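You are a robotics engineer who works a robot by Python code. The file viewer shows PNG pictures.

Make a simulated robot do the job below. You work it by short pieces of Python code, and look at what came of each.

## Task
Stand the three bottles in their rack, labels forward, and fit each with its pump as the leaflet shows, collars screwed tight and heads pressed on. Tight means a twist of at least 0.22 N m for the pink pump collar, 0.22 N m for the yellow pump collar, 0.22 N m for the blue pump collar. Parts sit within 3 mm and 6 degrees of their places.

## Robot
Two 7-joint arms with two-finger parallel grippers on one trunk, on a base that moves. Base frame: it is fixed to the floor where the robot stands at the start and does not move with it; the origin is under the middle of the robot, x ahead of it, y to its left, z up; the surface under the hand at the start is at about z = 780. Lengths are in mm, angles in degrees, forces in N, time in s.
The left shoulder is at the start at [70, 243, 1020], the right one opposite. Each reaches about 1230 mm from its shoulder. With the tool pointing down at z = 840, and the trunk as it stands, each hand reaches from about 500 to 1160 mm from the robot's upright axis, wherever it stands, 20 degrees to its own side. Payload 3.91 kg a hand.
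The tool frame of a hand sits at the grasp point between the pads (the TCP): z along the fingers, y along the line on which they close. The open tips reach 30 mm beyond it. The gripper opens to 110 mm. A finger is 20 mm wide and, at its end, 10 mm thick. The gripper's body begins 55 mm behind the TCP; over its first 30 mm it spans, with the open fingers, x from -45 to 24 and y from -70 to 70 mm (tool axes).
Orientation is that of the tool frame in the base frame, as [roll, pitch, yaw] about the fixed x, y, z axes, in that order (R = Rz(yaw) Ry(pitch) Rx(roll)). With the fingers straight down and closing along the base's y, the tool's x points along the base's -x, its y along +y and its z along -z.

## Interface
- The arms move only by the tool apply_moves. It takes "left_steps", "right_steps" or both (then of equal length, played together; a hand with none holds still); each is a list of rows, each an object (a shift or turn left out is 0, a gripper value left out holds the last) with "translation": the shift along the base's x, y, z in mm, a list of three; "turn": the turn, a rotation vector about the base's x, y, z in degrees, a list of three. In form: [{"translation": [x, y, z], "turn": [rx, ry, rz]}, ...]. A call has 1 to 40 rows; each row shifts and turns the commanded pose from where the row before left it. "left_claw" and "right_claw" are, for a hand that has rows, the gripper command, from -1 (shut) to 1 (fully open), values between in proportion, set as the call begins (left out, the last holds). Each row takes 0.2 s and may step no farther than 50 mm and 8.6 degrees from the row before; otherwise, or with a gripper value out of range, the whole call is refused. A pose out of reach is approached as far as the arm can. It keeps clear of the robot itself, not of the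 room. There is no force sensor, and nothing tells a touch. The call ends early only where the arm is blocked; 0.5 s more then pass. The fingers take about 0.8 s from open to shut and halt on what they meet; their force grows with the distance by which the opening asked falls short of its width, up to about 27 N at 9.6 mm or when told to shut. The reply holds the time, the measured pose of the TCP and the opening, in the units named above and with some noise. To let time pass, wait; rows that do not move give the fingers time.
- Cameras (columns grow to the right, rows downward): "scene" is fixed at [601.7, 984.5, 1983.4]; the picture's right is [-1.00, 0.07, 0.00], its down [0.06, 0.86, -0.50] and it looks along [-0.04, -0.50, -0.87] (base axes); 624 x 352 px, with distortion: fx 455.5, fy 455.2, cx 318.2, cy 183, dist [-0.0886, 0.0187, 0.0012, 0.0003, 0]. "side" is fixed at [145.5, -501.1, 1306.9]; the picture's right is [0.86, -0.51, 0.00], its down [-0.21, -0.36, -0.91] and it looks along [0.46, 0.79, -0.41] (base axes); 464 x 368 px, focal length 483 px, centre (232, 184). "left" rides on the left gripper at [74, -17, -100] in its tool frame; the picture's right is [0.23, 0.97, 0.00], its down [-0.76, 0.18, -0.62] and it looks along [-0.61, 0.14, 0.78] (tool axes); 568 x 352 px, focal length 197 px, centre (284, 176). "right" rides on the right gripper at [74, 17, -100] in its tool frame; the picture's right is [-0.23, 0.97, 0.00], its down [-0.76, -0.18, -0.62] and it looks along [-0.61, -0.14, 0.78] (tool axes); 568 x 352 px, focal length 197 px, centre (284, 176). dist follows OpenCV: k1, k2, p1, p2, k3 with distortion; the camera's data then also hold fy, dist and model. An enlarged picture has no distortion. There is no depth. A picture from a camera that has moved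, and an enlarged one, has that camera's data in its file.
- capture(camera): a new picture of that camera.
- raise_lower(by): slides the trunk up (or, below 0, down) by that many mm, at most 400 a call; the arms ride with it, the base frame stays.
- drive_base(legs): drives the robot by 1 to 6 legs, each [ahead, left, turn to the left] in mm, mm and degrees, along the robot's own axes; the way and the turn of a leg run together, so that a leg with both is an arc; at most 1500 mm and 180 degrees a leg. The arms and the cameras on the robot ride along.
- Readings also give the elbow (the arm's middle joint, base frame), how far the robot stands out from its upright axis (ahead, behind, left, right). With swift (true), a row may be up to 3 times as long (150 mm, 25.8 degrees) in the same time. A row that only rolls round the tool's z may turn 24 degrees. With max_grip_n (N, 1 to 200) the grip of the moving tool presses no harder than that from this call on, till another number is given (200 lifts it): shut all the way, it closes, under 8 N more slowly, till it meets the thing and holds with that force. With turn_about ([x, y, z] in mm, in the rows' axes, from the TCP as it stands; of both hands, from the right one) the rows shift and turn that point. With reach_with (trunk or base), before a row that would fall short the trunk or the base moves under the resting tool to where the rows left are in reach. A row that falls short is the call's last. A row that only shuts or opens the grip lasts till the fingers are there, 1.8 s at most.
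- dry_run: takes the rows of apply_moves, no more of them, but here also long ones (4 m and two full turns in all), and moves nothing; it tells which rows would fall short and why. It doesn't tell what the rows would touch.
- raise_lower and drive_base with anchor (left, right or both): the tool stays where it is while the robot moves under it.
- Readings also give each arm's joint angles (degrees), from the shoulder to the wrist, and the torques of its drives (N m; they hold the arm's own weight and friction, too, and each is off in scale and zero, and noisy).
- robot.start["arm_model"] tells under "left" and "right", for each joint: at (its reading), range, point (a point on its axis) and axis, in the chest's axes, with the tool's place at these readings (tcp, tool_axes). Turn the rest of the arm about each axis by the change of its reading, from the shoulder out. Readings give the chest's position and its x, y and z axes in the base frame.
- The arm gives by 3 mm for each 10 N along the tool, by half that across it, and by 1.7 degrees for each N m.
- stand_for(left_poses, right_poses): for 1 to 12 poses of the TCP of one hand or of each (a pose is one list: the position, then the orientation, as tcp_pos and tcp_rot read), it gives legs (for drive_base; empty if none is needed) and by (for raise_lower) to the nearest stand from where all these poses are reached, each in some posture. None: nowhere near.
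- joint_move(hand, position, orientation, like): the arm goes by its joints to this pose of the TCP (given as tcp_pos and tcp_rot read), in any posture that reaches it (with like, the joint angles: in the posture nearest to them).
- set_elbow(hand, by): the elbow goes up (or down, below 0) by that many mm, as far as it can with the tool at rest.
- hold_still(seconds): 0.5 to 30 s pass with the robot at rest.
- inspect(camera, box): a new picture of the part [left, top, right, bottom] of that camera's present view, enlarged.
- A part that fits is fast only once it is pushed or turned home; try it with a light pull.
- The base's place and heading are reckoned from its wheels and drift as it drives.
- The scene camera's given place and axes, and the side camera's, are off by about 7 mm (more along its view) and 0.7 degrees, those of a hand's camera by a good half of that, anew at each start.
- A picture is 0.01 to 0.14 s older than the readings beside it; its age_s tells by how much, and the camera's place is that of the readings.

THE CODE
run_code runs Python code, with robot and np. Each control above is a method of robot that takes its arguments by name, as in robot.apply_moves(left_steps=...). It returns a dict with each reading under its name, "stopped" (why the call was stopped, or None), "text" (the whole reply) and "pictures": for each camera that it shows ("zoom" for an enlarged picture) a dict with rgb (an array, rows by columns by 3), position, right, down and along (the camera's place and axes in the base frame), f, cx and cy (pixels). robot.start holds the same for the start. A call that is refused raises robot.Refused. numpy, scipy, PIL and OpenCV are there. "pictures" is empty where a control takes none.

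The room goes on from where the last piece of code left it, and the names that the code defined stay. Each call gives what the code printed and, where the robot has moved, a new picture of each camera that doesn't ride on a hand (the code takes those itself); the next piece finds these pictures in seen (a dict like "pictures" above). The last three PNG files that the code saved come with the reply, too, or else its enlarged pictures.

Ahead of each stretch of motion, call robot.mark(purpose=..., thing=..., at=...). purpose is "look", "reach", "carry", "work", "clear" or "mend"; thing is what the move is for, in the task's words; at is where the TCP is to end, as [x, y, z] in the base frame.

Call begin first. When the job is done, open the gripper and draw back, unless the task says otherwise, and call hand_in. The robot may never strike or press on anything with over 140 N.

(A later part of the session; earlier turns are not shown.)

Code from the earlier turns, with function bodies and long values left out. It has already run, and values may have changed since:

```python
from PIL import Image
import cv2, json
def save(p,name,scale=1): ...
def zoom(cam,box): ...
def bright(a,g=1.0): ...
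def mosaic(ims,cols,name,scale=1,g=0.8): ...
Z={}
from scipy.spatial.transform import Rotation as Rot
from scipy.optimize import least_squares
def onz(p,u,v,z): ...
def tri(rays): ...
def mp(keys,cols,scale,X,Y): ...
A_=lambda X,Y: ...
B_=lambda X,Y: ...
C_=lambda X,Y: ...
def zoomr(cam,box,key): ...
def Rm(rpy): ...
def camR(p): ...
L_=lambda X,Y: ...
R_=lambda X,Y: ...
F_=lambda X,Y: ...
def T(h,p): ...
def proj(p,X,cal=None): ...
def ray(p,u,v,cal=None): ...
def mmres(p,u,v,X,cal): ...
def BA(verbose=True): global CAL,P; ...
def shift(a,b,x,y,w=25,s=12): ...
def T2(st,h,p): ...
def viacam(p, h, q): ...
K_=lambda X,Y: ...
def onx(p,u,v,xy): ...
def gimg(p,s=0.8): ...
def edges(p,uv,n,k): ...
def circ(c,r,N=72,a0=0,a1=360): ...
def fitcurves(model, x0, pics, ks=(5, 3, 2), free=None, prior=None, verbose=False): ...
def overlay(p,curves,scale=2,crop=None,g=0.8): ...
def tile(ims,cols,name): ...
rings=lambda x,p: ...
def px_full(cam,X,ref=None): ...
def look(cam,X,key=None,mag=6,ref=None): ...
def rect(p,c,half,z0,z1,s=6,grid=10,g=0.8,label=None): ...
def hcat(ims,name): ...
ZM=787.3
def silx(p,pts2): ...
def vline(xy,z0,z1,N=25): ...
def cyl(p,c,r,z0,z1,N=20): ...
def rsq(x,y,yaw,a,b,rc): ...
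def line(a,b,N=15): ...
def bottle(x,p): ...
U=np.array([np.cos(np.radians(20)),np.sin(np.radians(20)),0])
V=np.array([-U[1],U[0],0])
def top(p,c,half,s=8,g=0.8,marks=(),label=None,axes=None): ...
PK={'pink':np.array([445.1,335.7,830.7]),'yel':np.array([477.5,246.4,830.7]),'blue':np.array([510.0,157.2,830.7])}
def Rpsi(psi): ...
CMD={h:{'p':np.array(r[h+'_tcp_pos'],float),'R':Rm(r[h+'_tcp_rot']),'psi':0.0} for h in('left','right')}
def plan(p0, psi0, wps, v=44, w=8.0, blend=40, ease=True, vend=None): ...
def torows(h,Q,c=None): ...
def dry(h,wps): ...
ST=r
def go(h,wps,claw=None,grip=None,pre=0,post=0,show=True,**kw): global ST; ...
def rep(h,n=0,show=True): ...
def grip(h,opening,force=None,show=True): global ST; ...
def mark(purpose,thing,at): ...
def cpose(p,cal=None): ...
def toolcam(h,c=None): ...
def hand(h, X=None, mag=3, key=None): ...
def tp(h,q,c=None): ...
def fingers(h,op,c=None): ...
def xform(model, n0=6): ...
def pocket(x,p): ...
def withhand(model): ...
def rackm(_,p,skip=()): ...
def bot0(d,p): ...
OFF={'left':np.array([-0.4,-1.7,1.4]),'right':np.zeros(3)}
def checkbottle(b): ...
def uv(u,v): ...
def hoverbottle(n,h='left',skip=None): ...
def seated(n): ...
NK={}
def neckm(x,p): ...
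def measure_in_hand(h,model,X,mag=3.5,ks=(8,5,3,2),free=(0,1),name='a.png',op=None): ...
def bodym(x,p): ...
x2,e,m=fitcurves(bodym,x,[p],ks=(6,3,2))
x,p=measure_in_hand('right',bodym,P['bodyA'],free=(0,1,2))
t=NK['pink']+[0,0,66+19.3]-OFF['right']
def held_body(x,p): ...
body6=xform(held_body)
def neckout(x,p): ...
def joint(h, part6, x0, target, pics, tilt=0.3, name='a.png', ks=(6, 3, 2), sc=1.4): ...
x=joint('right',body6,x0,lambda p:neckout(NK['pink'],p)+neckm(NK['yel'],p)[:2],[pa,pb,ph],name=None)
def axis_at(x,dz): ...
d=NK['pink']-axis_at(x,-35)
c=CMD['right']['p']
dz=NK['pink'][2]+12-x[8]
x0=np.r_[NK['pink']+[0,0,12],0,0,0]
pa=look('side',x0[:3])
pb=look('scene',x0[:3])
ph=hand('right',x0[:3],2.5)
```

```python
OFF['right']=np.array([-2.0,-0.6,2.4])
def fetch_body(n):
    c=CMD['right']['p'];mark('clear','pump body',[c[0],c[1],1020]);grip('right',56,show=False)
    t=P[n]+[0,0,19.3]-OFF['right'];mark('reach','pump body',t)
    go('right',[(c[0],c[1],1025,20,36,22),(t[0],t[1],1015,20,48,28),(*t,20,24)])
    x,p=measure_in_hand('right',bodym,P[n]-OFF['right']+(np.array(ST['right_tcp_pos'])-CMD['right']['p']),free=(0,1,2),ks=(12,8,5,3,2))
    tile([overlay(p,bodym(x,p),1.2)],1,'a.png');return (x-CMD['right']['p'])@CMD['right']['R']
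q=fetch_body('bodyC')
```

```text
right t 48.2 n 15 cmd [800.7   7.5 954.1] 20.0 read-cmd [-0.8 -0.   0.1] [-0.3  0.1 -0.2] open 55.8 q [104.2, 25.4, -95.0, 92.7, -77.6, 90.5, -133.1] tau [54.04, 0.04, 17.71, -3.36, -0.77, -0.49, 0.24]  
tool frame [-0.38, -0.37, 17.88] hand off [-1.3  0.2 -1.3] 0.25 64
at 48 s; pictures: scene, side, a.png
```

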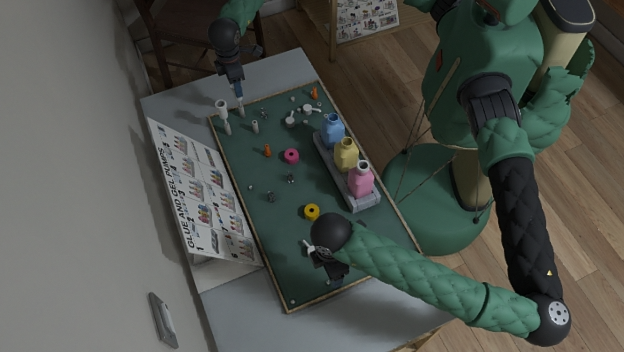

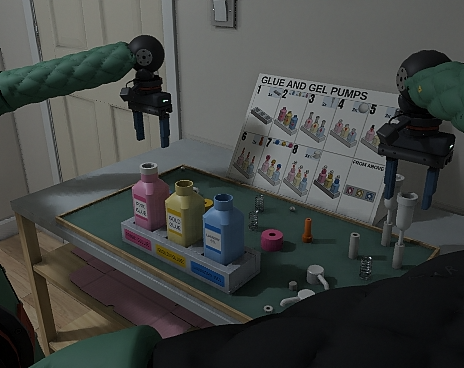

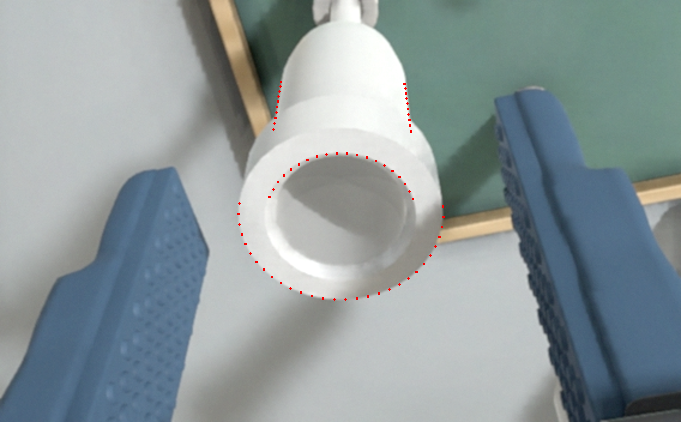

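```python
def carry_body(n,q,others):
    grip('right',0,force=15)
    c=CMD['right']['p'];t=NK[n]+[0,0,66]-CMD['right']['R']@np.array([q[0],0,q[2]])-OFF['right']
    mark('carry','pump body',t-[0,0,54])
    go('right',[(c[0],c[1],c[2]+55,20,22,1),(c[0],c[1],1140,20,44,45),(t[0],t[1],1140,20,46,18),(*t,20,28)])
    x0=np.r_[NK[n]+[0,0,66],0,0,0]
    pa=look('side',x0[:3]-[0,0,40]);pb=look('scene',x0[:3]-[0,0,40]);ph=hand('right',x0[:3]-[0,0,35],2.5)
    x=joint('right',body6,x0,lambda p:neckout(NK[n],p),[pb,ph])
    tile([np.array(Image.open('a.png')),bright(pa['rgb'])],1,'a.png')
    print('shift',NK[n]-axis_at(x,-35));return x
x=carry_body('yel',q,[])
```

```text
right t 49.8 n 1 cmd [800.7   7.5 954.1] 20.0 read-cmd [-2.  -0.  -1.2] [ 0.1  0.1 -0.2] open 34.2 q [104.7, 25.4, -95.6, 92.6, -76.9, 89.8, -133.3] tau [53.6, -1.47, 17.31, -3.59, -0.95, -0.26, 0.16]  
right t 54.3 n 20 cmd [ 479.3  246.4 1024.4] 20.0 read-cmd [-2.3 -1.6  0.7] [ 0.   0.2 -0.2] open 33.9 q [116.1, 5.0, -89.1, 110.2, -64.7, 83.9, -95.8] tau [43.69, 7.87, 16.35, -5.96, -0.85, -0.33, 0.35]  
hand err [-4.02, -0.99, 2.04] [0.02, 0.01, 0.0] part [475.69, 245.17, 1008.05, -0.18, 0.4] in tool [-0.29, -0.38, 18.44] 0.22
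shift [  2.2   0.9 -30.1]
at 54 s; pictures: scene, side, a.png
```

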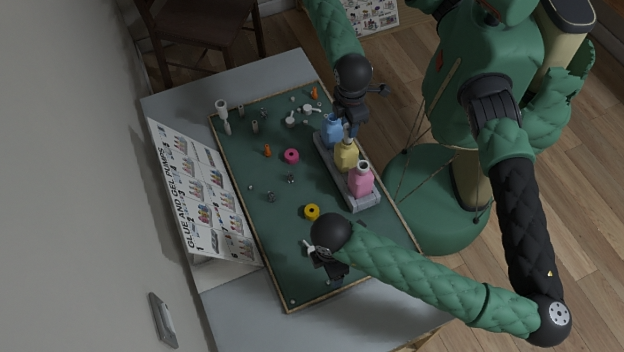

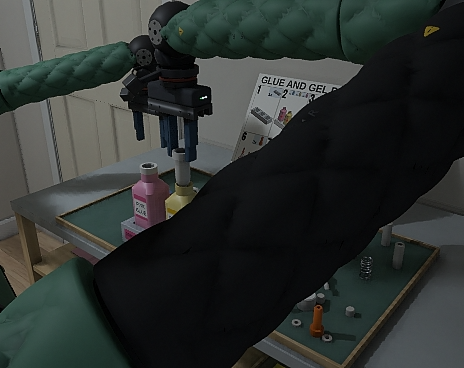

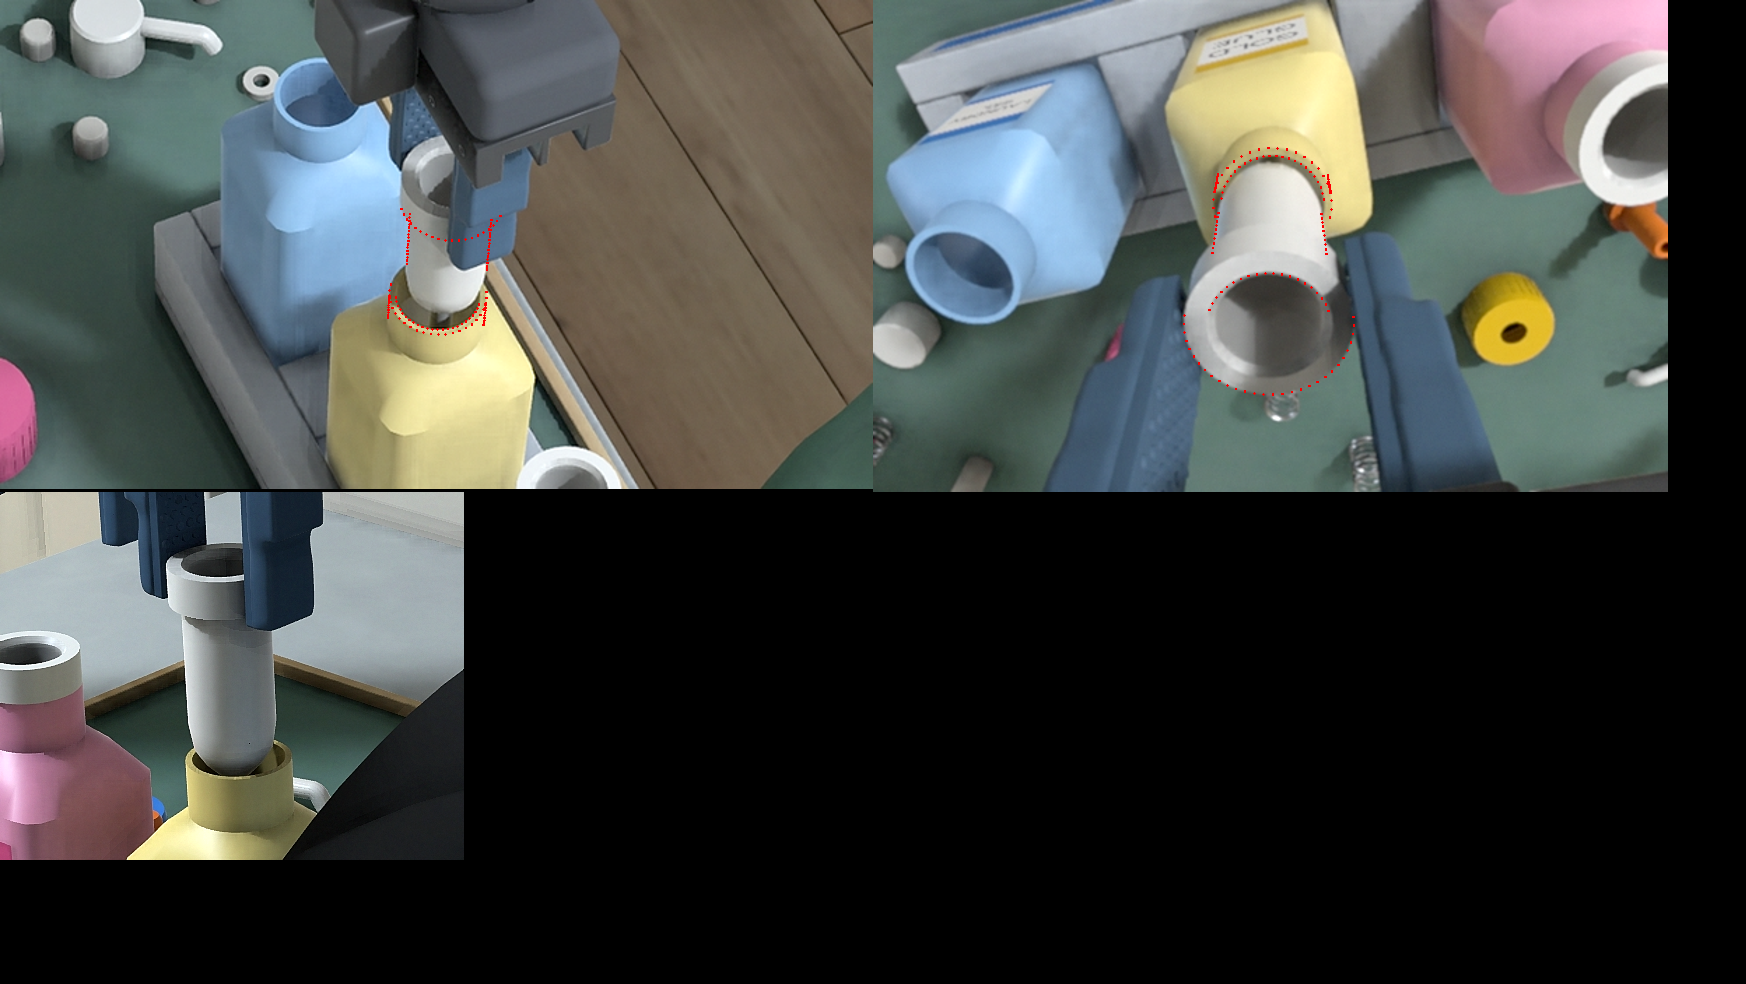

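```python
def seat_body(n,x):
    d=NK[n]-axis_at(x,-35);c=CMD['right']['p'];dz=NK[n][2]+12-x[8]
    go('right',[(c[0]+d[0],c[1]+d[1],c[2]-5,20,8,2),(c[0]+d[0],c[1]+d[1],c[2]+dz,20,16)])
    x0=np.r_[NK[n]+[0,0,12],0,0,0]
    pa=look('side',x0[:3]);pb=look('scene',x0[:3])
    xx,e,m=fitcurves(lambda x,p:bodym(x,p)[:2],x0[:3],[pa,pb],ks=(4,2));print('top',xx,e)
    tile([overlay(q,bodym(x0,q)[:1]+neckout(NK[n],q)[1:],1.2) for q in(pa,pb)],2,'b.png');return xx
xx=seat_body('yel',x)
if abs(xx[2]-955)<1.5:
    q=fetch_body('bodyB')
```

```text
right t 55.7 n 5 cmd [481.5 247.3 971.4] 20.0 read-cmd [-2.8 -1.6 -0.4] [ 0.   0.2 -0.2] open 33.9 q [113.6, 4.4, -92.6, 111.7, -68.5, 80.6, -94.7] tau [44.28, 8.24, 15.57, -6.1, -1.09, -0.45, 0.0]  
top [478.6 246.7 955.2] 0.23859279247585702
right t 59.7 n 14 cmd [844.6  76.6 954.2] 20.0 read-cmd [-2.7 -1.   1.5] [-0.2  0.2 -0.1] open 55.7 q [105.4, 16.6, -97.8, 81.7, -75.3, 88.6, -135.9] tau [57.34, 1.79, 17.71, -4.01, -1.06, -0.41, 0.31]  
tool frame [-1.27, -0.81, 20.02] hand off [-4.2 -0.7  2.2] 0.2 67
at 60 s; pictures: scene, side, b.png, a.png
```

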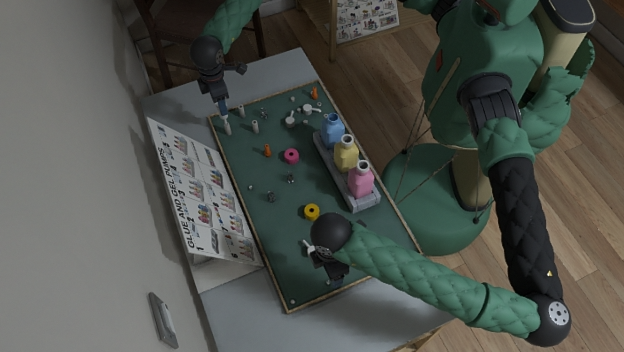

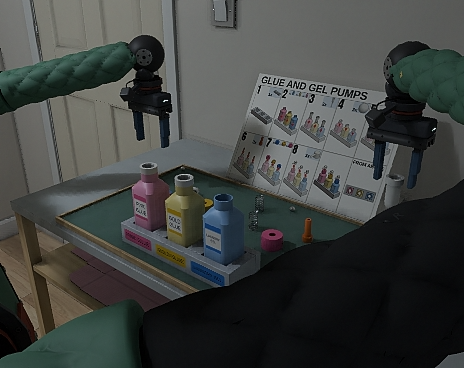

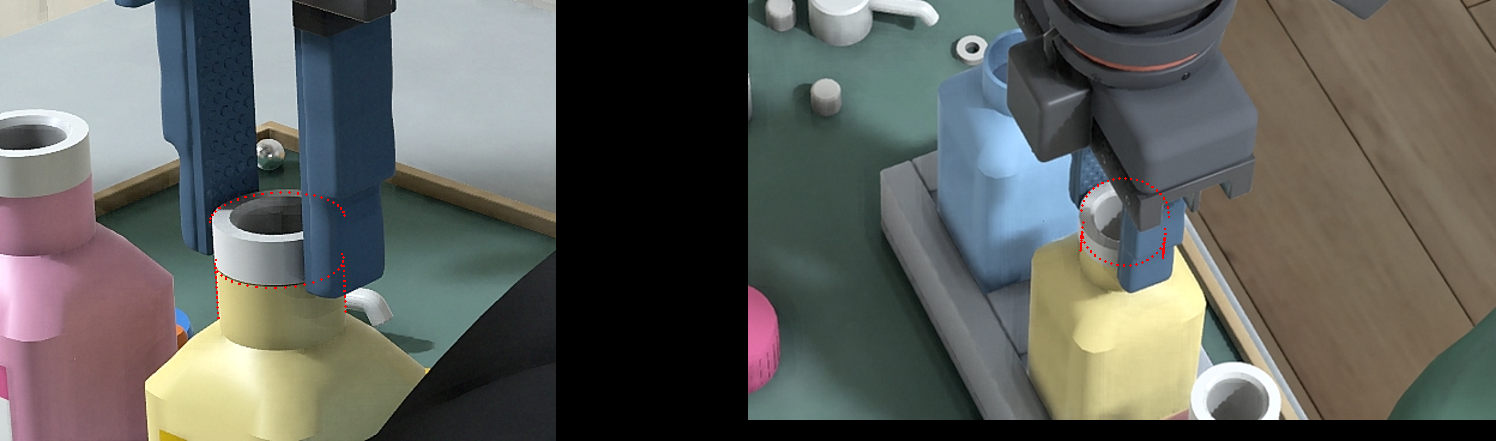

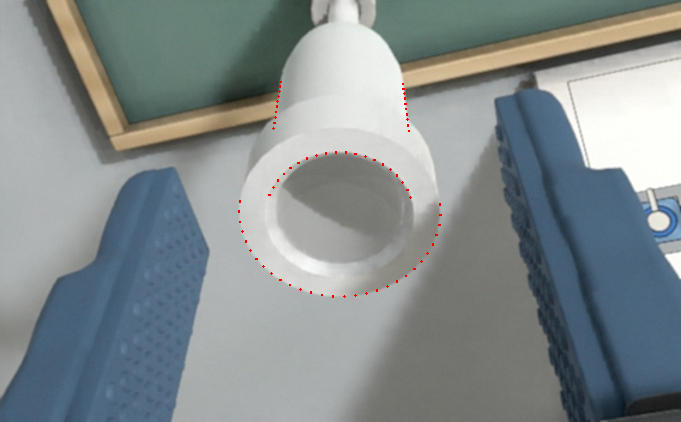

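```python
OFF['right']=np.array([-2.8,-0.7,2.2])
x=carry_body('blue',q,[])
```

```text
right t 61.0 n 1 cmd [844.6  76.6 954.2] 20.0 read-cmd [-2.5 -0.7  3. ] [-0.3  0.2 -0.1] open 34.1 q [105.4, 16.5, -97.7, 81.4, -75.1, 88.9, -136.0] tau [57.43, 1.71, 16.85, -4.73, -0.91, -0.41, 0.23]  
right t 65.1 n 18 cmd [ 511.7  157.3 1026.8] 20.0 read-cmd [-1.  -0.1  1.8] [-0.3  0.2 -0.1] open 34.1 q [117.3, 14.9, -91.7, 115.2, -63.9, 83.9, -101.4] tau [43.76, 5.52, 16.28, -7.18, -0.95, -0.24, 0.23]  
hand err [-2.26, -0.55, 2.69] [-0.0, 0.0, 0.0] part [510.96, 156.96, 1009.39, -0.04, 0.55] in tool [-1.48, -0.31, 20.09] 0.23
shift [ -0.5   0.1 -31.4]
at 65 s; pictures: scene, side, a.png
```

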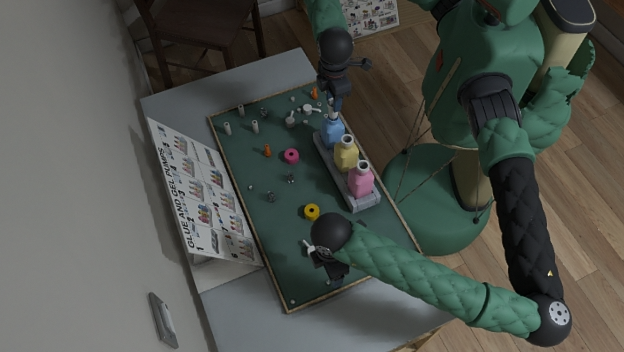

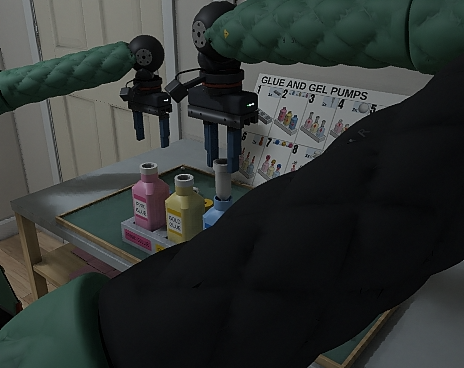

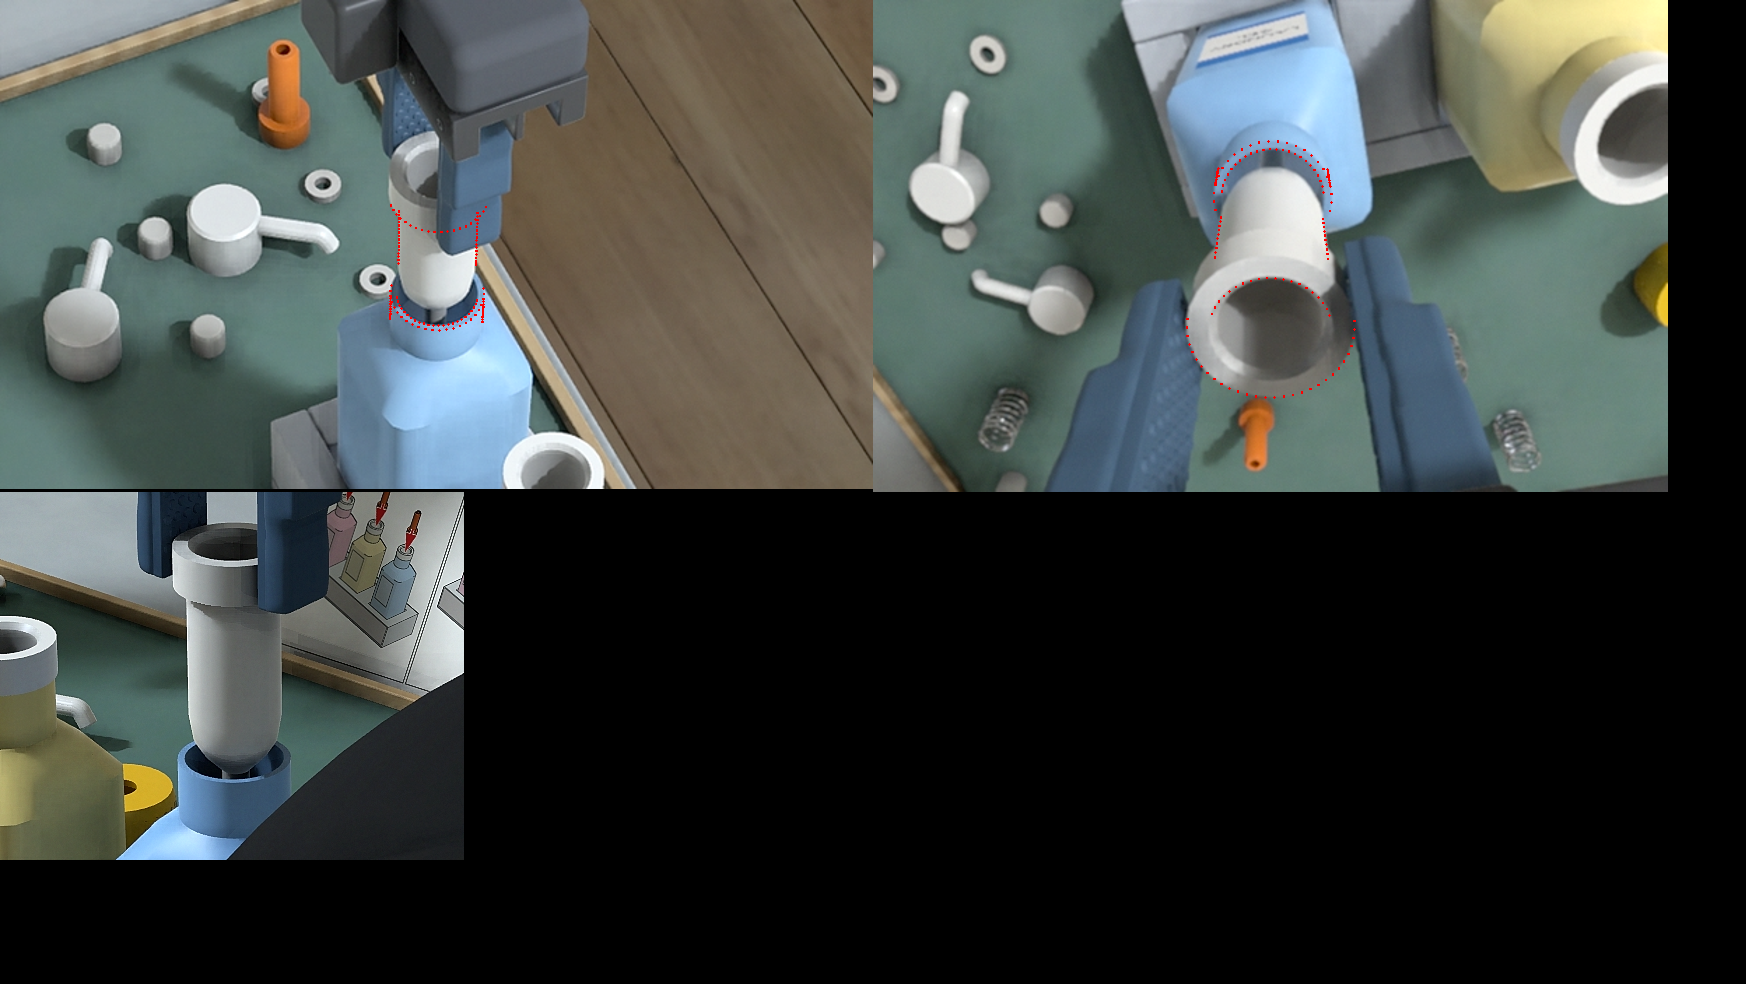

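```python
xx=seat_body('blue',x)
def UV(X): X=np.asarray(X);return np.array([X@U,X@V,X[2]])
# rim corners (inner, top) and leaflet corners from the start pictures
for nm,pts in(('far-left inner',[B_(1108,972),L_(677,1052)]),('far-left outer',[B_(1097,1002),L_(690,1066)]),('far-right inner',[A_(93,417),R_(1240,427)]),):
    x_,e=tri([ray(Z[a],u,v) for a,u,v in pts]);print(nm,UV(x_),np.round(e,1))
sp=dict(robot.start['pictures']['side'],cam='side');sc=dict(robot.start['pictures']['scene'],cam='scene')
def und(u,v):
    q=cv2.undistortPoints(np.array([[[u,v]]],float),np.array([[455.5,0,318.2],[0,455.2,183],[0,0,1]]),np.array([-0.0886,0.0187,0.0012,0.0003,0]))[0,0];return sc['cx']+sc['f']*q[0],sc['cy']+sc['f']*q[1]
x_,e=tri([ray(sp,257.5,73.5),ray(sc,*und(190,253))]);print('leaflet top left',UV(x_),e)
x_=onz(sc,*und(263,266),781);print('leaflet bottom left',UV(x_));x_=onz(sc,*und(219,151),781);print('leaflet bottom right',UV(x_))
x_=onz(sc,*und(146.5,117),1020);print('leaflet top right ~',UV(x_))
def sph(x,p,r=6.0,N=40):
    o=cpose(p)[0];d=np.array(x[:3])-o;D=np.linalg.norm(d);d/=D;a=np.cross(d,[0,0,1.]);a/=np.linalg.norm(a);b=np.cross(d,a);t=np.linspace(0,2*np.pi,N,endpoint=False)
    return [np.array(x[:3])-d*r*r/D+r*np.sqrt(1-r*r/D/D)*(np.cos(t)[:,None]*a+np.sin(t)[:,None]*b)]
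for n in('ball1','ball2','ball3'): print(n,UV(P[n]))
p1=hand('left');p2=hand('left',P['ball3'],3);p3=hand('left',P['ball2'],4)
tile([bright(p1['rgb']),overlay(p2,sph(P['ball3'],p2),1),overlay(p3,sph(P['ball2'],p3),1)],3,'a.png')
```

```text
right t 66.4 n 5 cmd [511.2 157.4 972.4] 20.0 read-cmd [-0.5 -1.1  2. ] [-0.3  0.2 -0.1] open 34.1 q [114.7, 14.5, -94.8, 117.4, -68.0, 80.6, -99.8] tau [44.67, 6.0, 15.8, -5.76, -1.08, -0.42, 0.19]  
top [509.7 156.2 955.7] 0.2085582572002342
far-left inner [855.6 400.6 788.2] [1.1 1.1]
far-left outer [862.3 407.2 790.8] [0. 0.]
far-right inner [ 858.2 -307.8  790.1] [0.7 0.7]
leaflet top left [1018.7  262.7 1044.4] [0.8719176941949732, 0.8719176941950304]
leaflet bottom left [873.8 253.9 781. ]
leaflet bottom right [ 868.7 -168.2  781. ]
leaflet top right ~ [1025.6 -184.  1020. ]
ball1 [820.9  10.5 793.9]
ball2 [728.9 373.8 793.8]
ball3 [837.6 383.2 793.9]
at 66 s; pictures: scene, side, b.png, a.png
```

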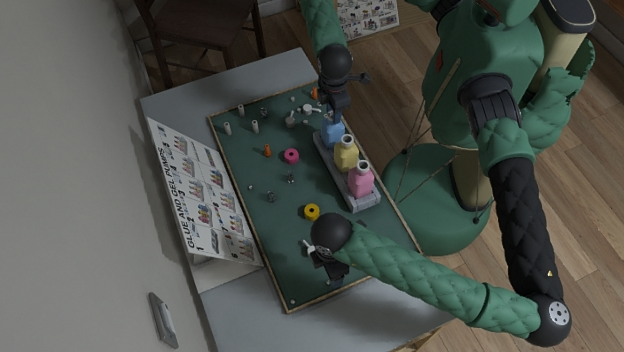

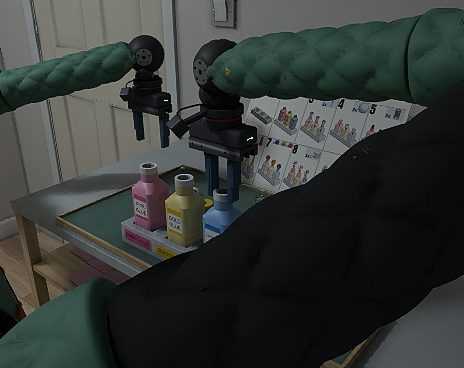

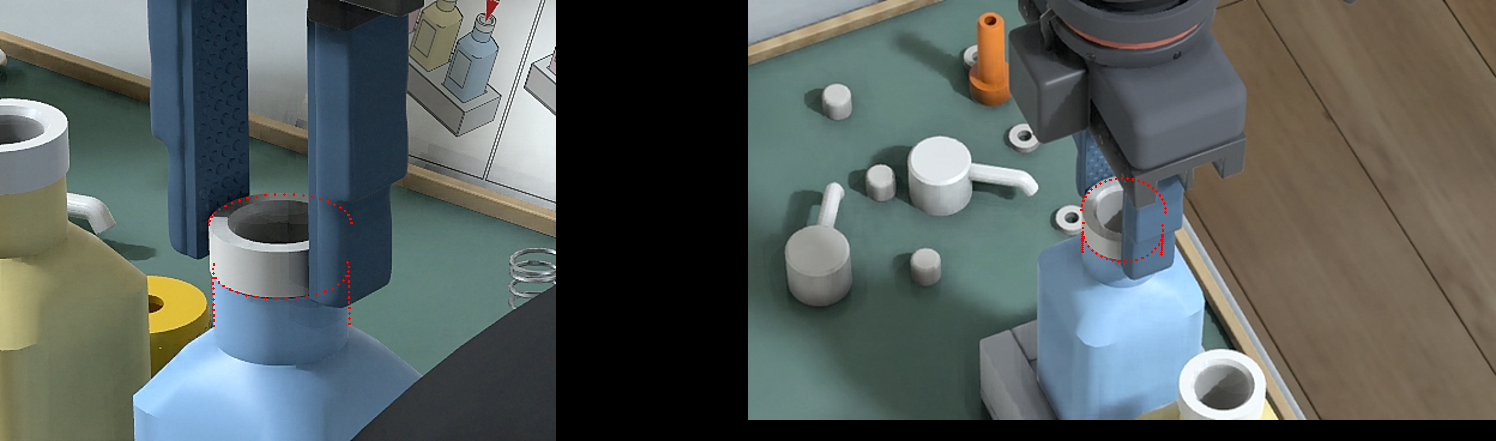

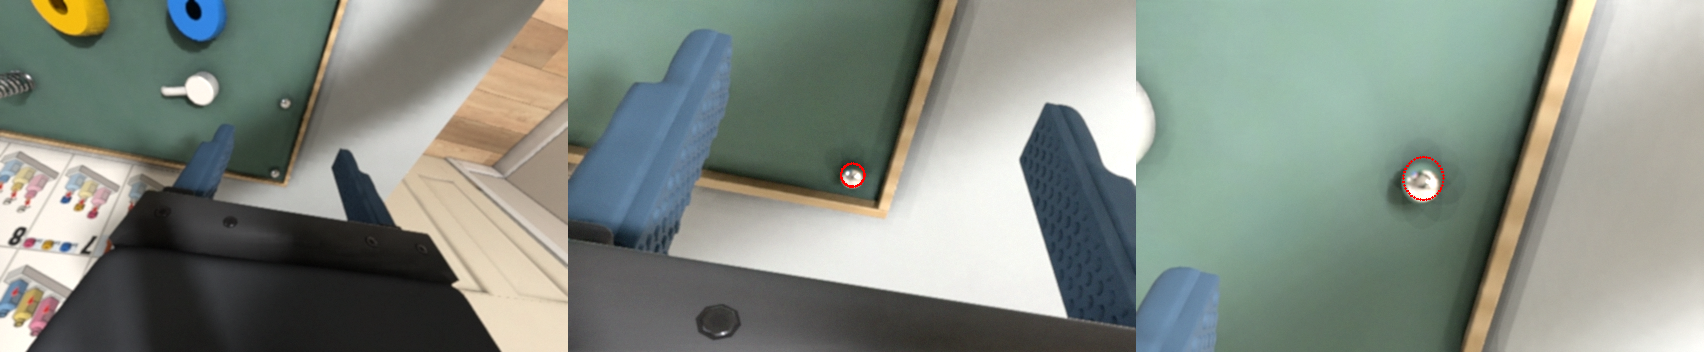

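```python
def fingsil(h,op,p,c=None,L=16):
    c=c or CMD[h];o=(cpose(p)[0]-c['p'])@c['R'];out=[]
    for s in(-1,1):
        yi=s*op/2;yo=s*(op/2+10)
        F={'xp':(np.array([1.,0,0]),np.array([10,yi,30.])),'xm':(np.array([-1.,0,0]),np.array([-10,yi,30.])),'in':(np.array([0,-s,0.]),np.array([0,yi,30.])),'out':(np.array([0,s,0.]),np.array([0,yo,30.])),'tip':(np.array([0,0,1.]),np.array([0,yi,30.]))}
        vis={k:(o-q)@n>0 for k,(n,q) in F.items()};ri,ro=0.7,2.0
        E=[]
        for kx,sx in(('xp',1),('xm',-1)):
            E+=[(kx,'in',[sx*(10-ri),yi+s*ri,30-L],[sx*(10-ri),yi+s*ri,27],ri),(kx,'out',[sx*(10-ro),yo-s*ro,30-L],[sx*(10-ro),yo-s*ro,27],ro),(kx,'tip',[sx*(10-1.2),yi+s*2,28.8],[sx*(10-1.2),yo-s*3,28.8],1.2)]
        E+=[('in','tip',[-8,yi+s*ri,30-ri],[8,yi+s*ri,30-ri],ri),('out','tip',[-7,yo-s*ro,30-ro],[7,yo-s*ro,30-ro],ro)]
        for a,b,p0,p1,r_ in E:
            if vis[a]!=vis[b]:
                p0=np.array(p0,float);p1=np.array(p1,float);n=np.cross(p1-p0,p0-o);n/=np.linalg.norm(n)
                if n@(F[a][0]+F[b][0])<0:n=-n
                out.append(tp(h,line(p0+n*r_,p1+n*r_,8),c))
    return out
def locate(h,model,X,op,pics,name='a.png',ks=(7,4,2),sc=1.4,wX=0.5,x0=None):
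    # hand error x[:3] from a known thing (x[3:6]) in the hand picture and the fingers in the fixed pictures
    fs={id(p):fingsil(h,op,p) for p in pics if 'cmd' not in p}
    def mm(x,p):
        if 'cmd' in p:
            q=dict(p);o,Rc=cpose(p);q['pose']=(o+x[:3],Rc);return [c-x[:3] for c in model(x[3:],q)]
        return [c+x[:3] for c in fs[id(p)]]+(model(x[3:],p) if p.get('obj') else [])
    e0=(OFF[h]+np.array(ST[h+'_tcp_pos'])-CMD[h]['p'])/2 if x0 is None else x0
    x,e,m=fitcurves(mm,np.r_[e0,X],pics,ks=ks,free=list(range(6)),prior=lambda x:np.r_[(x[:3]-e0)/2,(x[3:6]-X[:3])/np.array([wX,wX,0.15])])
    if name: tile([overlay(q,mm(x,q),sc) for q in pics],2,name)
    print('hand err',x[:3].round(2).tolist(),'thing',x[3:].round(2).tolist(),'in tool',((x[3:6]-x[:3]-CMD[h]['p'])@CMD[h]['R']).round(2).tolist(),round(e,2),m);return x
OFF['right']=np.array([-2.3,-0.6,2.0])
c=CMD['right']['p'];mark('clear','pump body',[c[0],c[1],1020]);grip('right',54,show=False)
t=np.r_[P['ball1'][:2],ZM+30+16]-OFF['right'];mark('reach','ball',t-[0,0,14])
go('right',[(c[0],c[1],1020,20,36,25),(640,225,1000,20,46,60),(t[0],t[1],900,20,46,30),(*t,20,24)])
pa=look('side',P['ball1']+[0,0,20]);pb=look('scene',P['ball1']+[0,0,20]);ph=hand('right',P['ball1']-OFF['right'],5);pa['obj']=pb['obj']=False
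x=locate('right',sph,P['ball1'],ST['right_opening'],[pa,pb,ph])
```

```text
right t 70.0 n 13 cmd [770.2 291.2 831.3] 20.0 read-cmd [-2.6 -0.   1.8] [ 0.1 -0.1 -0.2] open 53.9 q [100.7, -2.3, -102.7, 75.5, -76.4, 79.7, -124.4] tau [55.98, 5.43, 16.94, -3.06, -1.03, -0.52, 0.15]  
hand err [-1.9, 1.11, 0.72] thing [767.3, 291.38, 793.86] in tool [1.22, -0.57, 38.15] 0.38 100
at 70 s; pictures: scene, side, a.png
```

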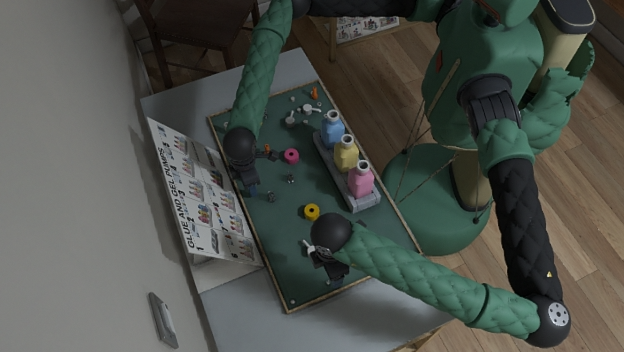

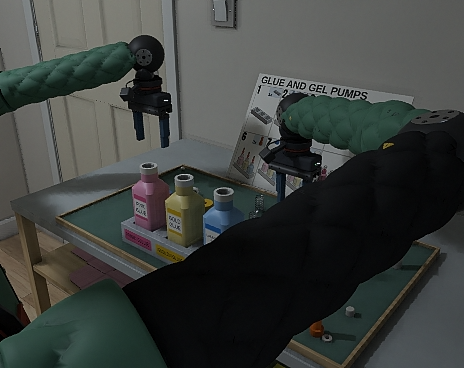

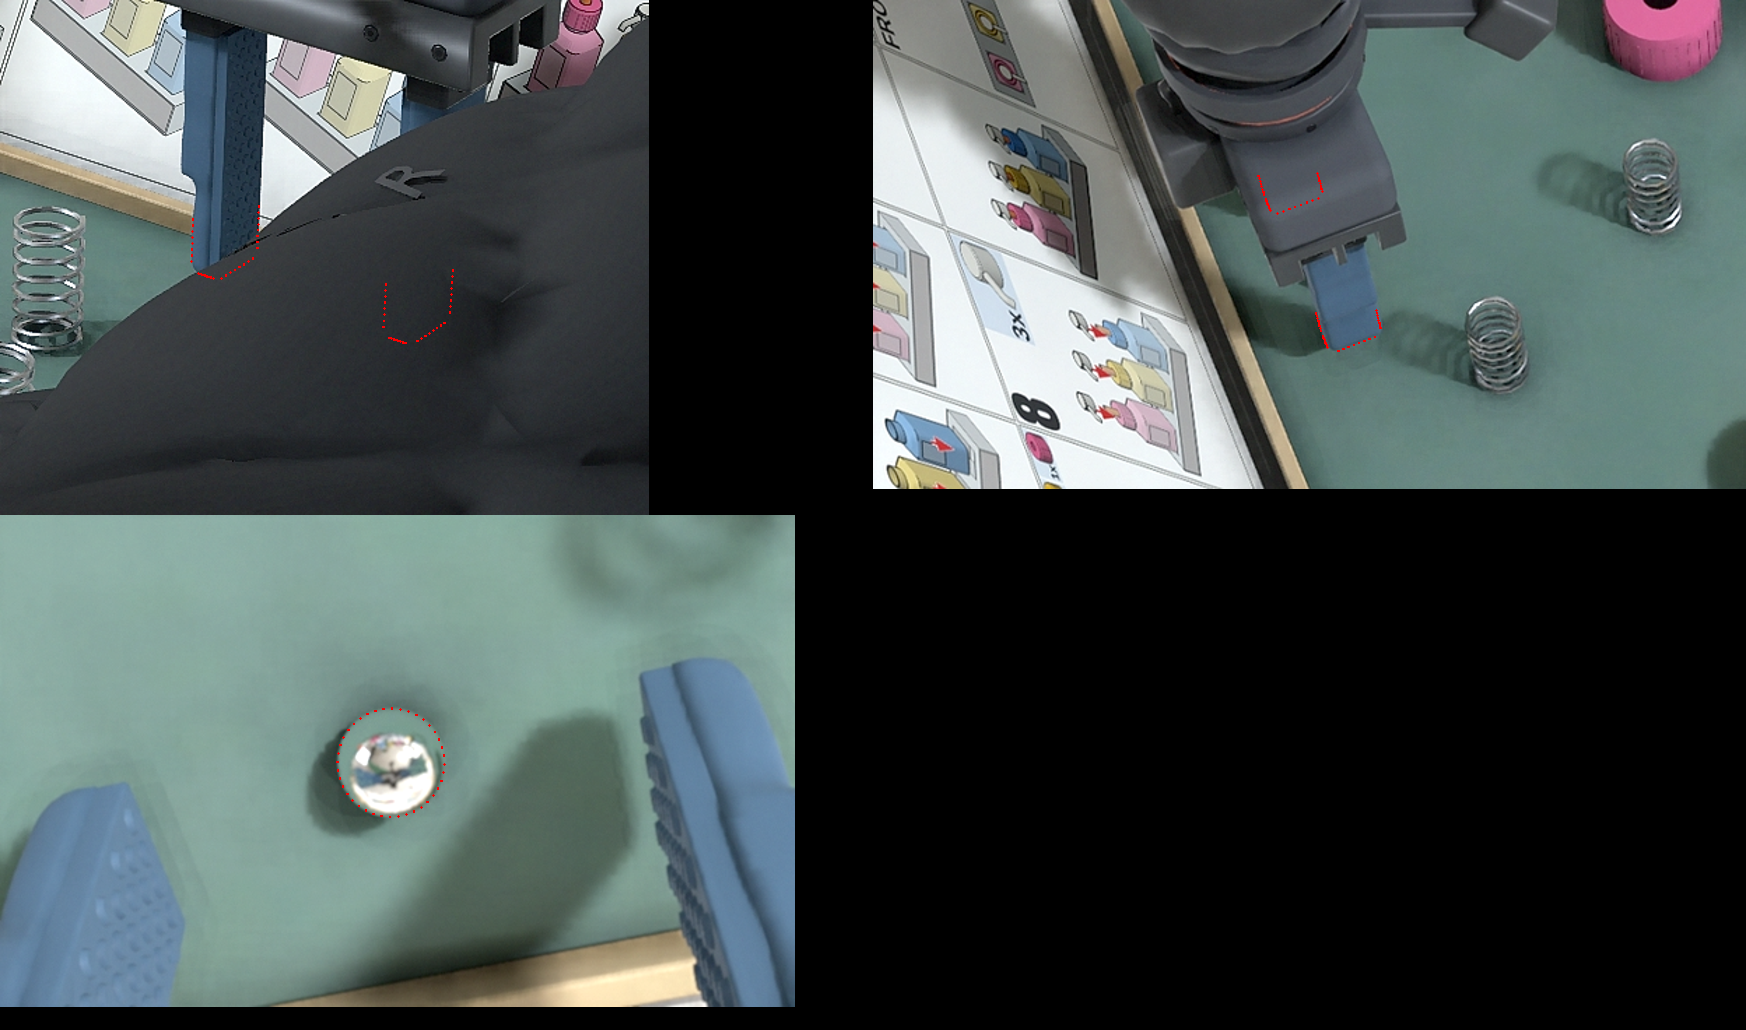

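```python
c=CMD['right']['p']+CMD['right']['R']@np.array([0.9,-0.5,13.4])
go('right',[(*c,20,10)],claw=30)
grip('right',0,force=10)
ph=hand('right',tp('right',[0,0,25]),5);pb=look('scene',P['ball1']+[0,0,20]);pa=look('side',P['ball1']+[0,0,20])
tile([overlay(ph,sph(tp('right',[0,0,25.5]),ph),1.4),bright(pa['rgb']),bright(pb['rgb'])],3,'a.png')
```

```text
right t 71.3 n 2 cmd [769.5 290.5 817.9] 20.0 read-cmd [-0.9 -0.1  1.1] [-0.2 -0.2 -0.1] open 30.2 q [100.1, -2.4, -103.3, 75.5, -77.2, 79.1, -124.2] tau [54.51, 5.41, 16.67, -4.36, -1.05, -0.5, 0.25]  
right t 73.0 n 1 cmd [769.5 290.5 817.9] 20.0 read-cmd [-0.8 -0.1  1.1] [-0.1  0.2  0. ] open 11.2 q [99.9, -2.4, -103.2, 75.4, -77.0, 79.3, -124.5] tau [55.28, 5.35, 16.85, -4.41, -0.89, -0.28, 0.14]
at 73 s; pictures: scene, side
```

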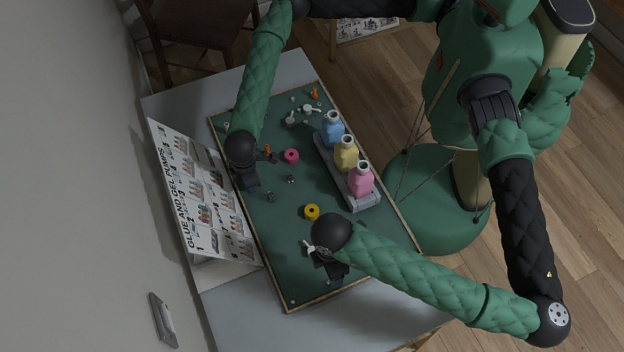

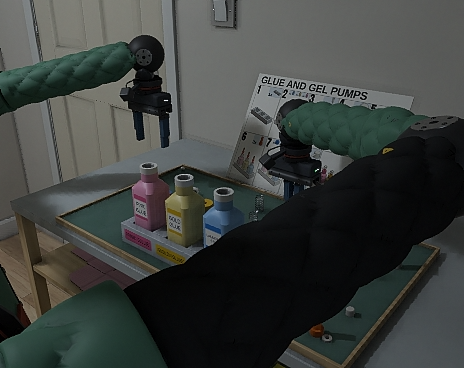

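```python
tile([overlay(ph,sph(tp('right',[0,0,25.5]),ph),1.2),bright(pb['rgb'])],2,'a.png')
BT={}
out=[]
for n in PK:
    X=np.r_[NK[n][:2],955];ps=[look('side',X),look('scene',X)]
    def topm(x,p):
        o=cpose(p)[0];a=np.degrees(np.arctan2(o[1]-x[1],o[0]-x[0]))
        return [circ(x[:3],17.2,30,a+90,a+270),circ(x[:3],12.6,20,a-60,a+60)]+cyl(p,x,17.2,x[2]-11,x[2]-1,8)
    x,e,m=fitcurves(topm,X,ps,ks=(3,2,1.5));BT[n]=x;print(n,x.round(2).tolist(),round(e,2));out+=[overlay(q,topm(x,q),2,(x,145)) for q in ps]
tile(out,6,'b.png')
```

```text
pink [444.17, 335.31, 954.91] 0.2
yel [478.26, 246.54, 954.91] 0.23
blue [510.49, 155.92, 954.99] 0.23
at 73 s; pictures: a.png, b.png
```

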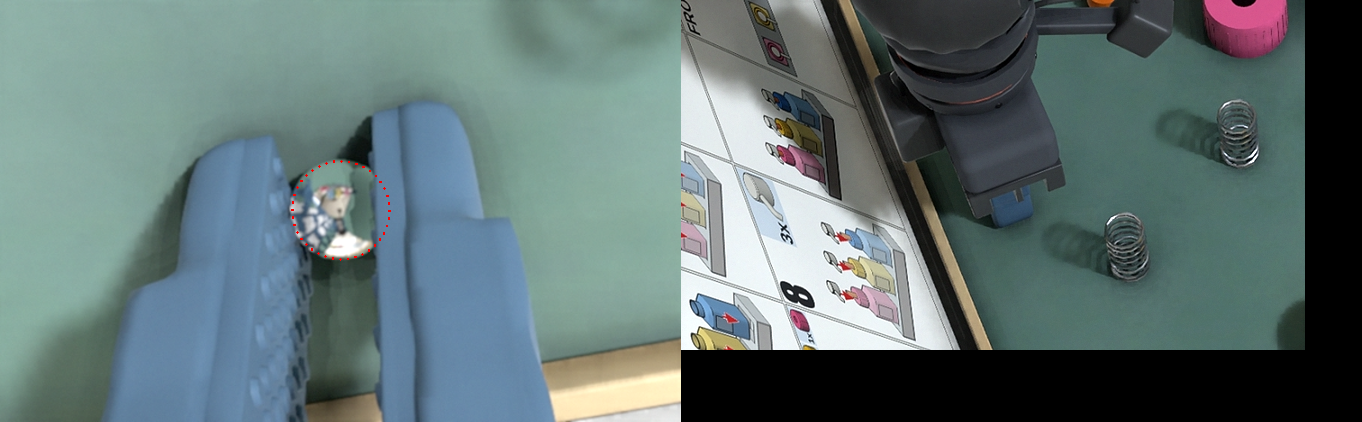

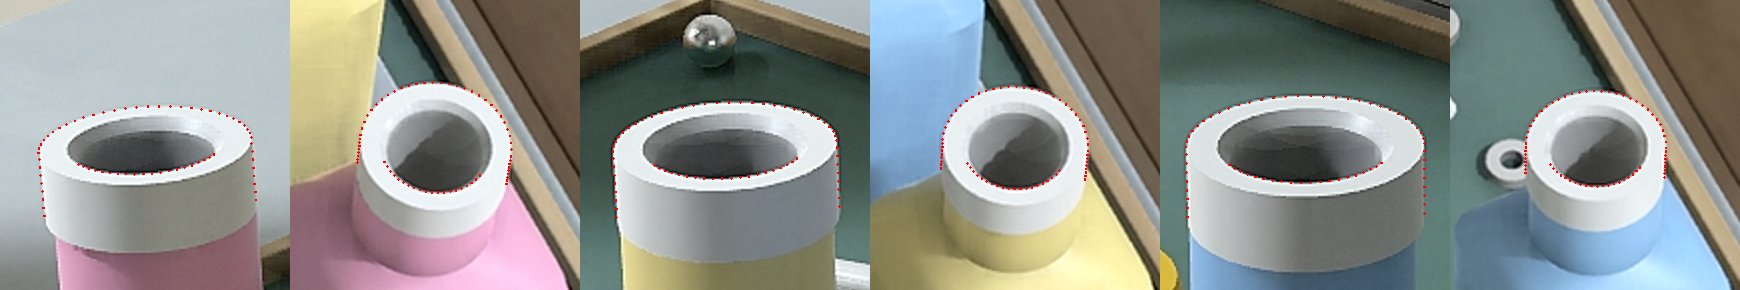

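```python
c=CMD['right']['p'];t=BT['blue']+[0,0,34]-OFF['right'];mark('carry','ball',t)
go('right',[(c[0],c[1],900,20,36,40),(t[0]+60,t[1]+30,1022,20,46,50),(t[0],t[1],1012,20,30,16),(*t,20,16)])
def mouth(x,p):
    o=cpose(p)[0];a=np.degrees(np.arctan2(o[1]-x[1],o[0]-x[0]))
    if 'cmd' in p: return [circ(x[:3],12.6,24,a-65,a+65),circ([x[0],x[1],x[2]-12],17.2,20,a-50,a+50),circ(x[:3],17.2,20,a-50,a+50)]
    return [circ(x[:3],12.6,20,a-60,a+60)]+cyl(p,x,17.2,x[2]-11,x[2]-1,8)
def over_mouth(h,n,use=('side','scene'),op=None):
    X=BT[n];pics=[look(k,X+[0,0,15]) for k in use]+[hand(h,X-OFF[h],4.5)]
    return locate(h,mouth,X,op or ST[h+'_opening']+0.6,pics,wX=0.3,sc=1.3)
x=over_mouth('right','blue')
```

```text
right t 76.0 n 13 cmd [512.8 156.5 987. ] 20.0 read-cmd [-2.5 -0.6  0.9] [-0.1  0.2  0. ] open 11.2 q [115.0, 14.7, -93.7, 117.0, -67.3, 81.7, -100.0] tau [46.12, 4.5, 16.26, -5.81, -0.98, -0.33, 0.28]  
hand err [-1.97, 0.07, 0.43] thing [511.56, 156.41, 952.1] in tool [-0.63, -0.42, 35.31] 0.35 178
at 76 s; pictures: scene, side, a.png
```

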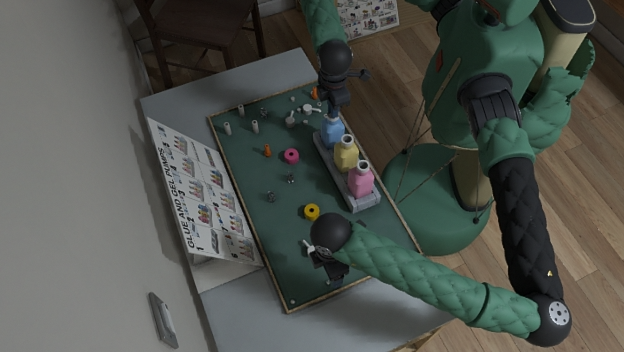

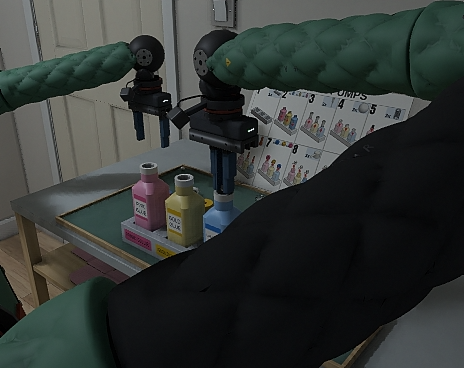

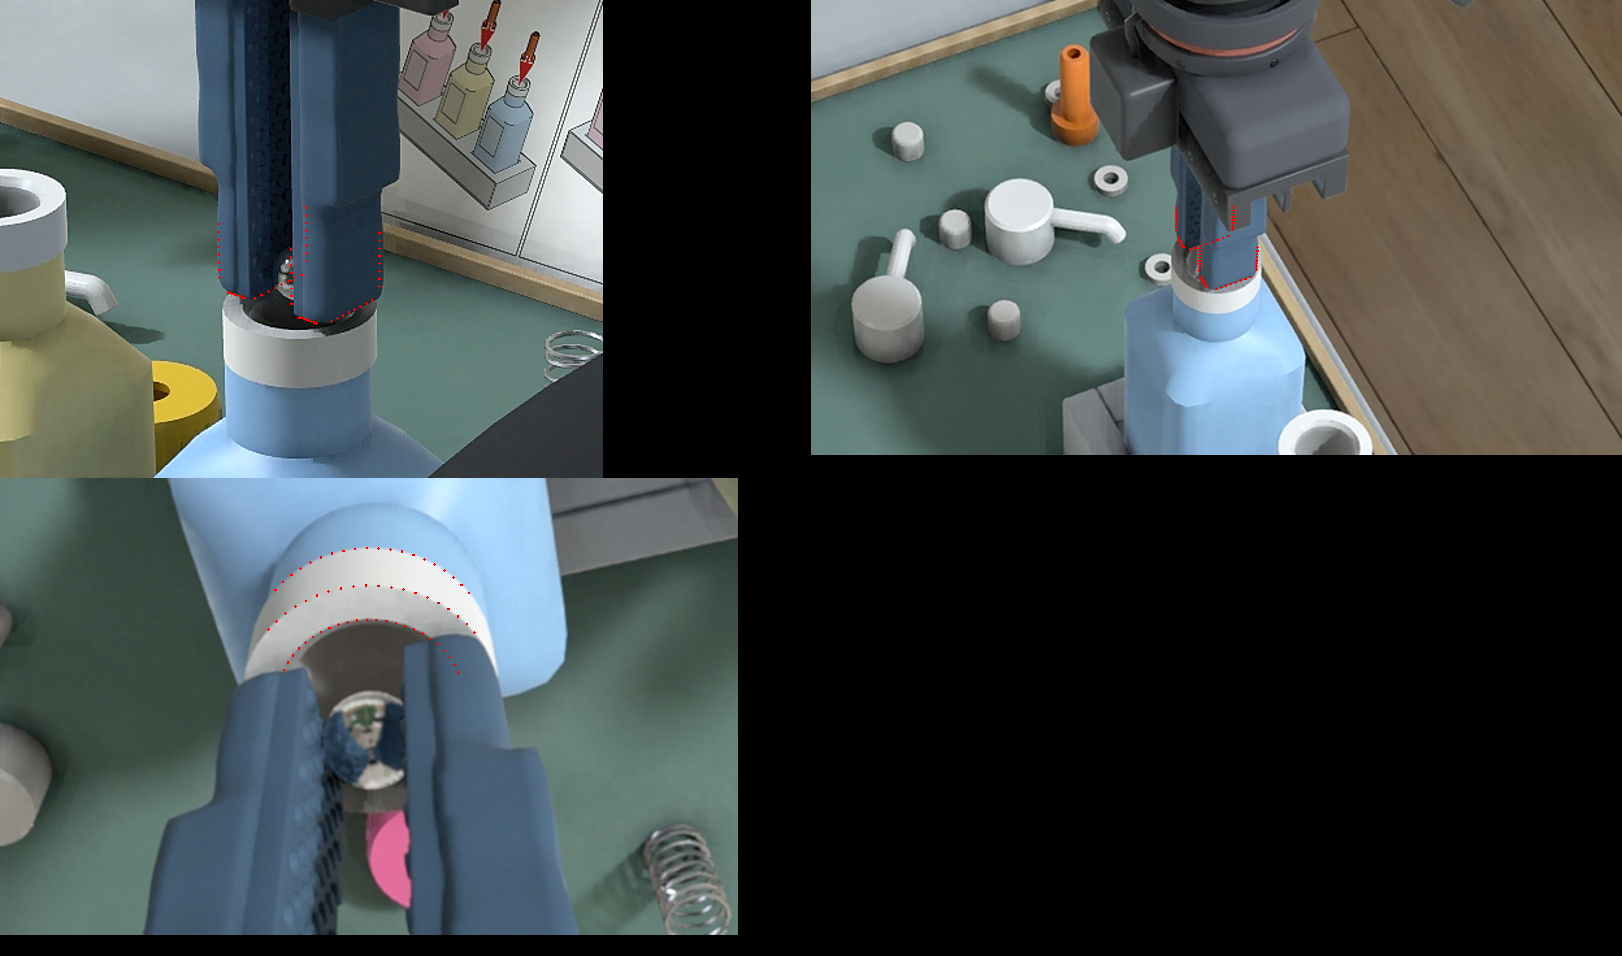

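```python
def fitcurves(model,x0,pics,ks=(5,3,2),free=None,prior=None,verbose=False):
    x=np.array(x0,float);free=list(range(len(x))) if free is None else free
    for k in ks:
        data=[]
        for p in pics:
            for ci,c in enumerate(model(x,p)):
                uv=proj(p,c);tg=np.gradient(uv,axis=0);tg/=np.linalg.norm(tg,axis=1)[:,None]+1e-9;n=np.stack([-tg[:,1],tg[:,0]],1)
                e,ok,m=edges(p,uv,n,k);data.append((p,ci,e,n,ok))
        def raw(xx):
            res=[];cache={}
            for p,ci,e,n,ok in data:
                if id(p) not in cache: cache[id(p)]=model(xx,p)
                res.append((((proj(p,cache[id(p)][ci])-e)*n).sum(1))[ok])
            return np.concatenate(res)
        def f(y):
            xx=x.copy();xx[free]=y;r_=raw(xx);c=max(0.6,k/4.);r_=np.sign(r_)*c*np.sqrt(np.log1p((r_/c)**2))
            return np.r_[r_,prior(xx)] if prior is not None else r_
        s=least_squares(f,x[free],diff_step=None,x_scale=1.0);x[free]=s.x
    r_=raw(x);return x,float(np.median(np.abs(r_))),len(r_)
mark('clear','ball',CMD['right']['p'])
grip('right',40)
ph=hand('right',BT['blue']-OFF['right'],3.5)
c=CMD['right']['p'];t=np.r_[P['sprA'][:2],900]-OFF['right'];mark('reach','spring',t)
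go('right',[(c[0],c[1],1015,20,30,14),(600,90,1010,20,46,60),(t[0],t[1],950,20,46,30),(*t,20,30)])
tile([bright(ph['rgb']),bright(look('scene',BT['yel'],mag=3)['rgb'])],2,'a.png')
```

```text
right t 76.8 n 1 cmd [512.8 156.5 987. ] 20.0 read-cmd [-2.8 -0.3  1.4] [-0.2  0.2  0. ] open 40.3 q [115.0, 14.6, -93.7, 116.9, -67.2, 81.8, -100.1] tau [43.89, 4.26, 14.91, -5.88, -1.05, -0.48, 0.34]  
right t 79.2 n 10 cmd [727.5  15.6 898. ] 20.0 read-cmd [-0.3 -0.9  1.8] [-0.2  0.2  0. ] open 40.3 q [106.2, 27.2, -101.3, 103.9, -77.1, 82.9, -125.5] tau [51.56, 0.31, 18.06, -3.12, -0.91, -0.37, 0.37]
at 79 s; pictures: scene, side, a.png
```

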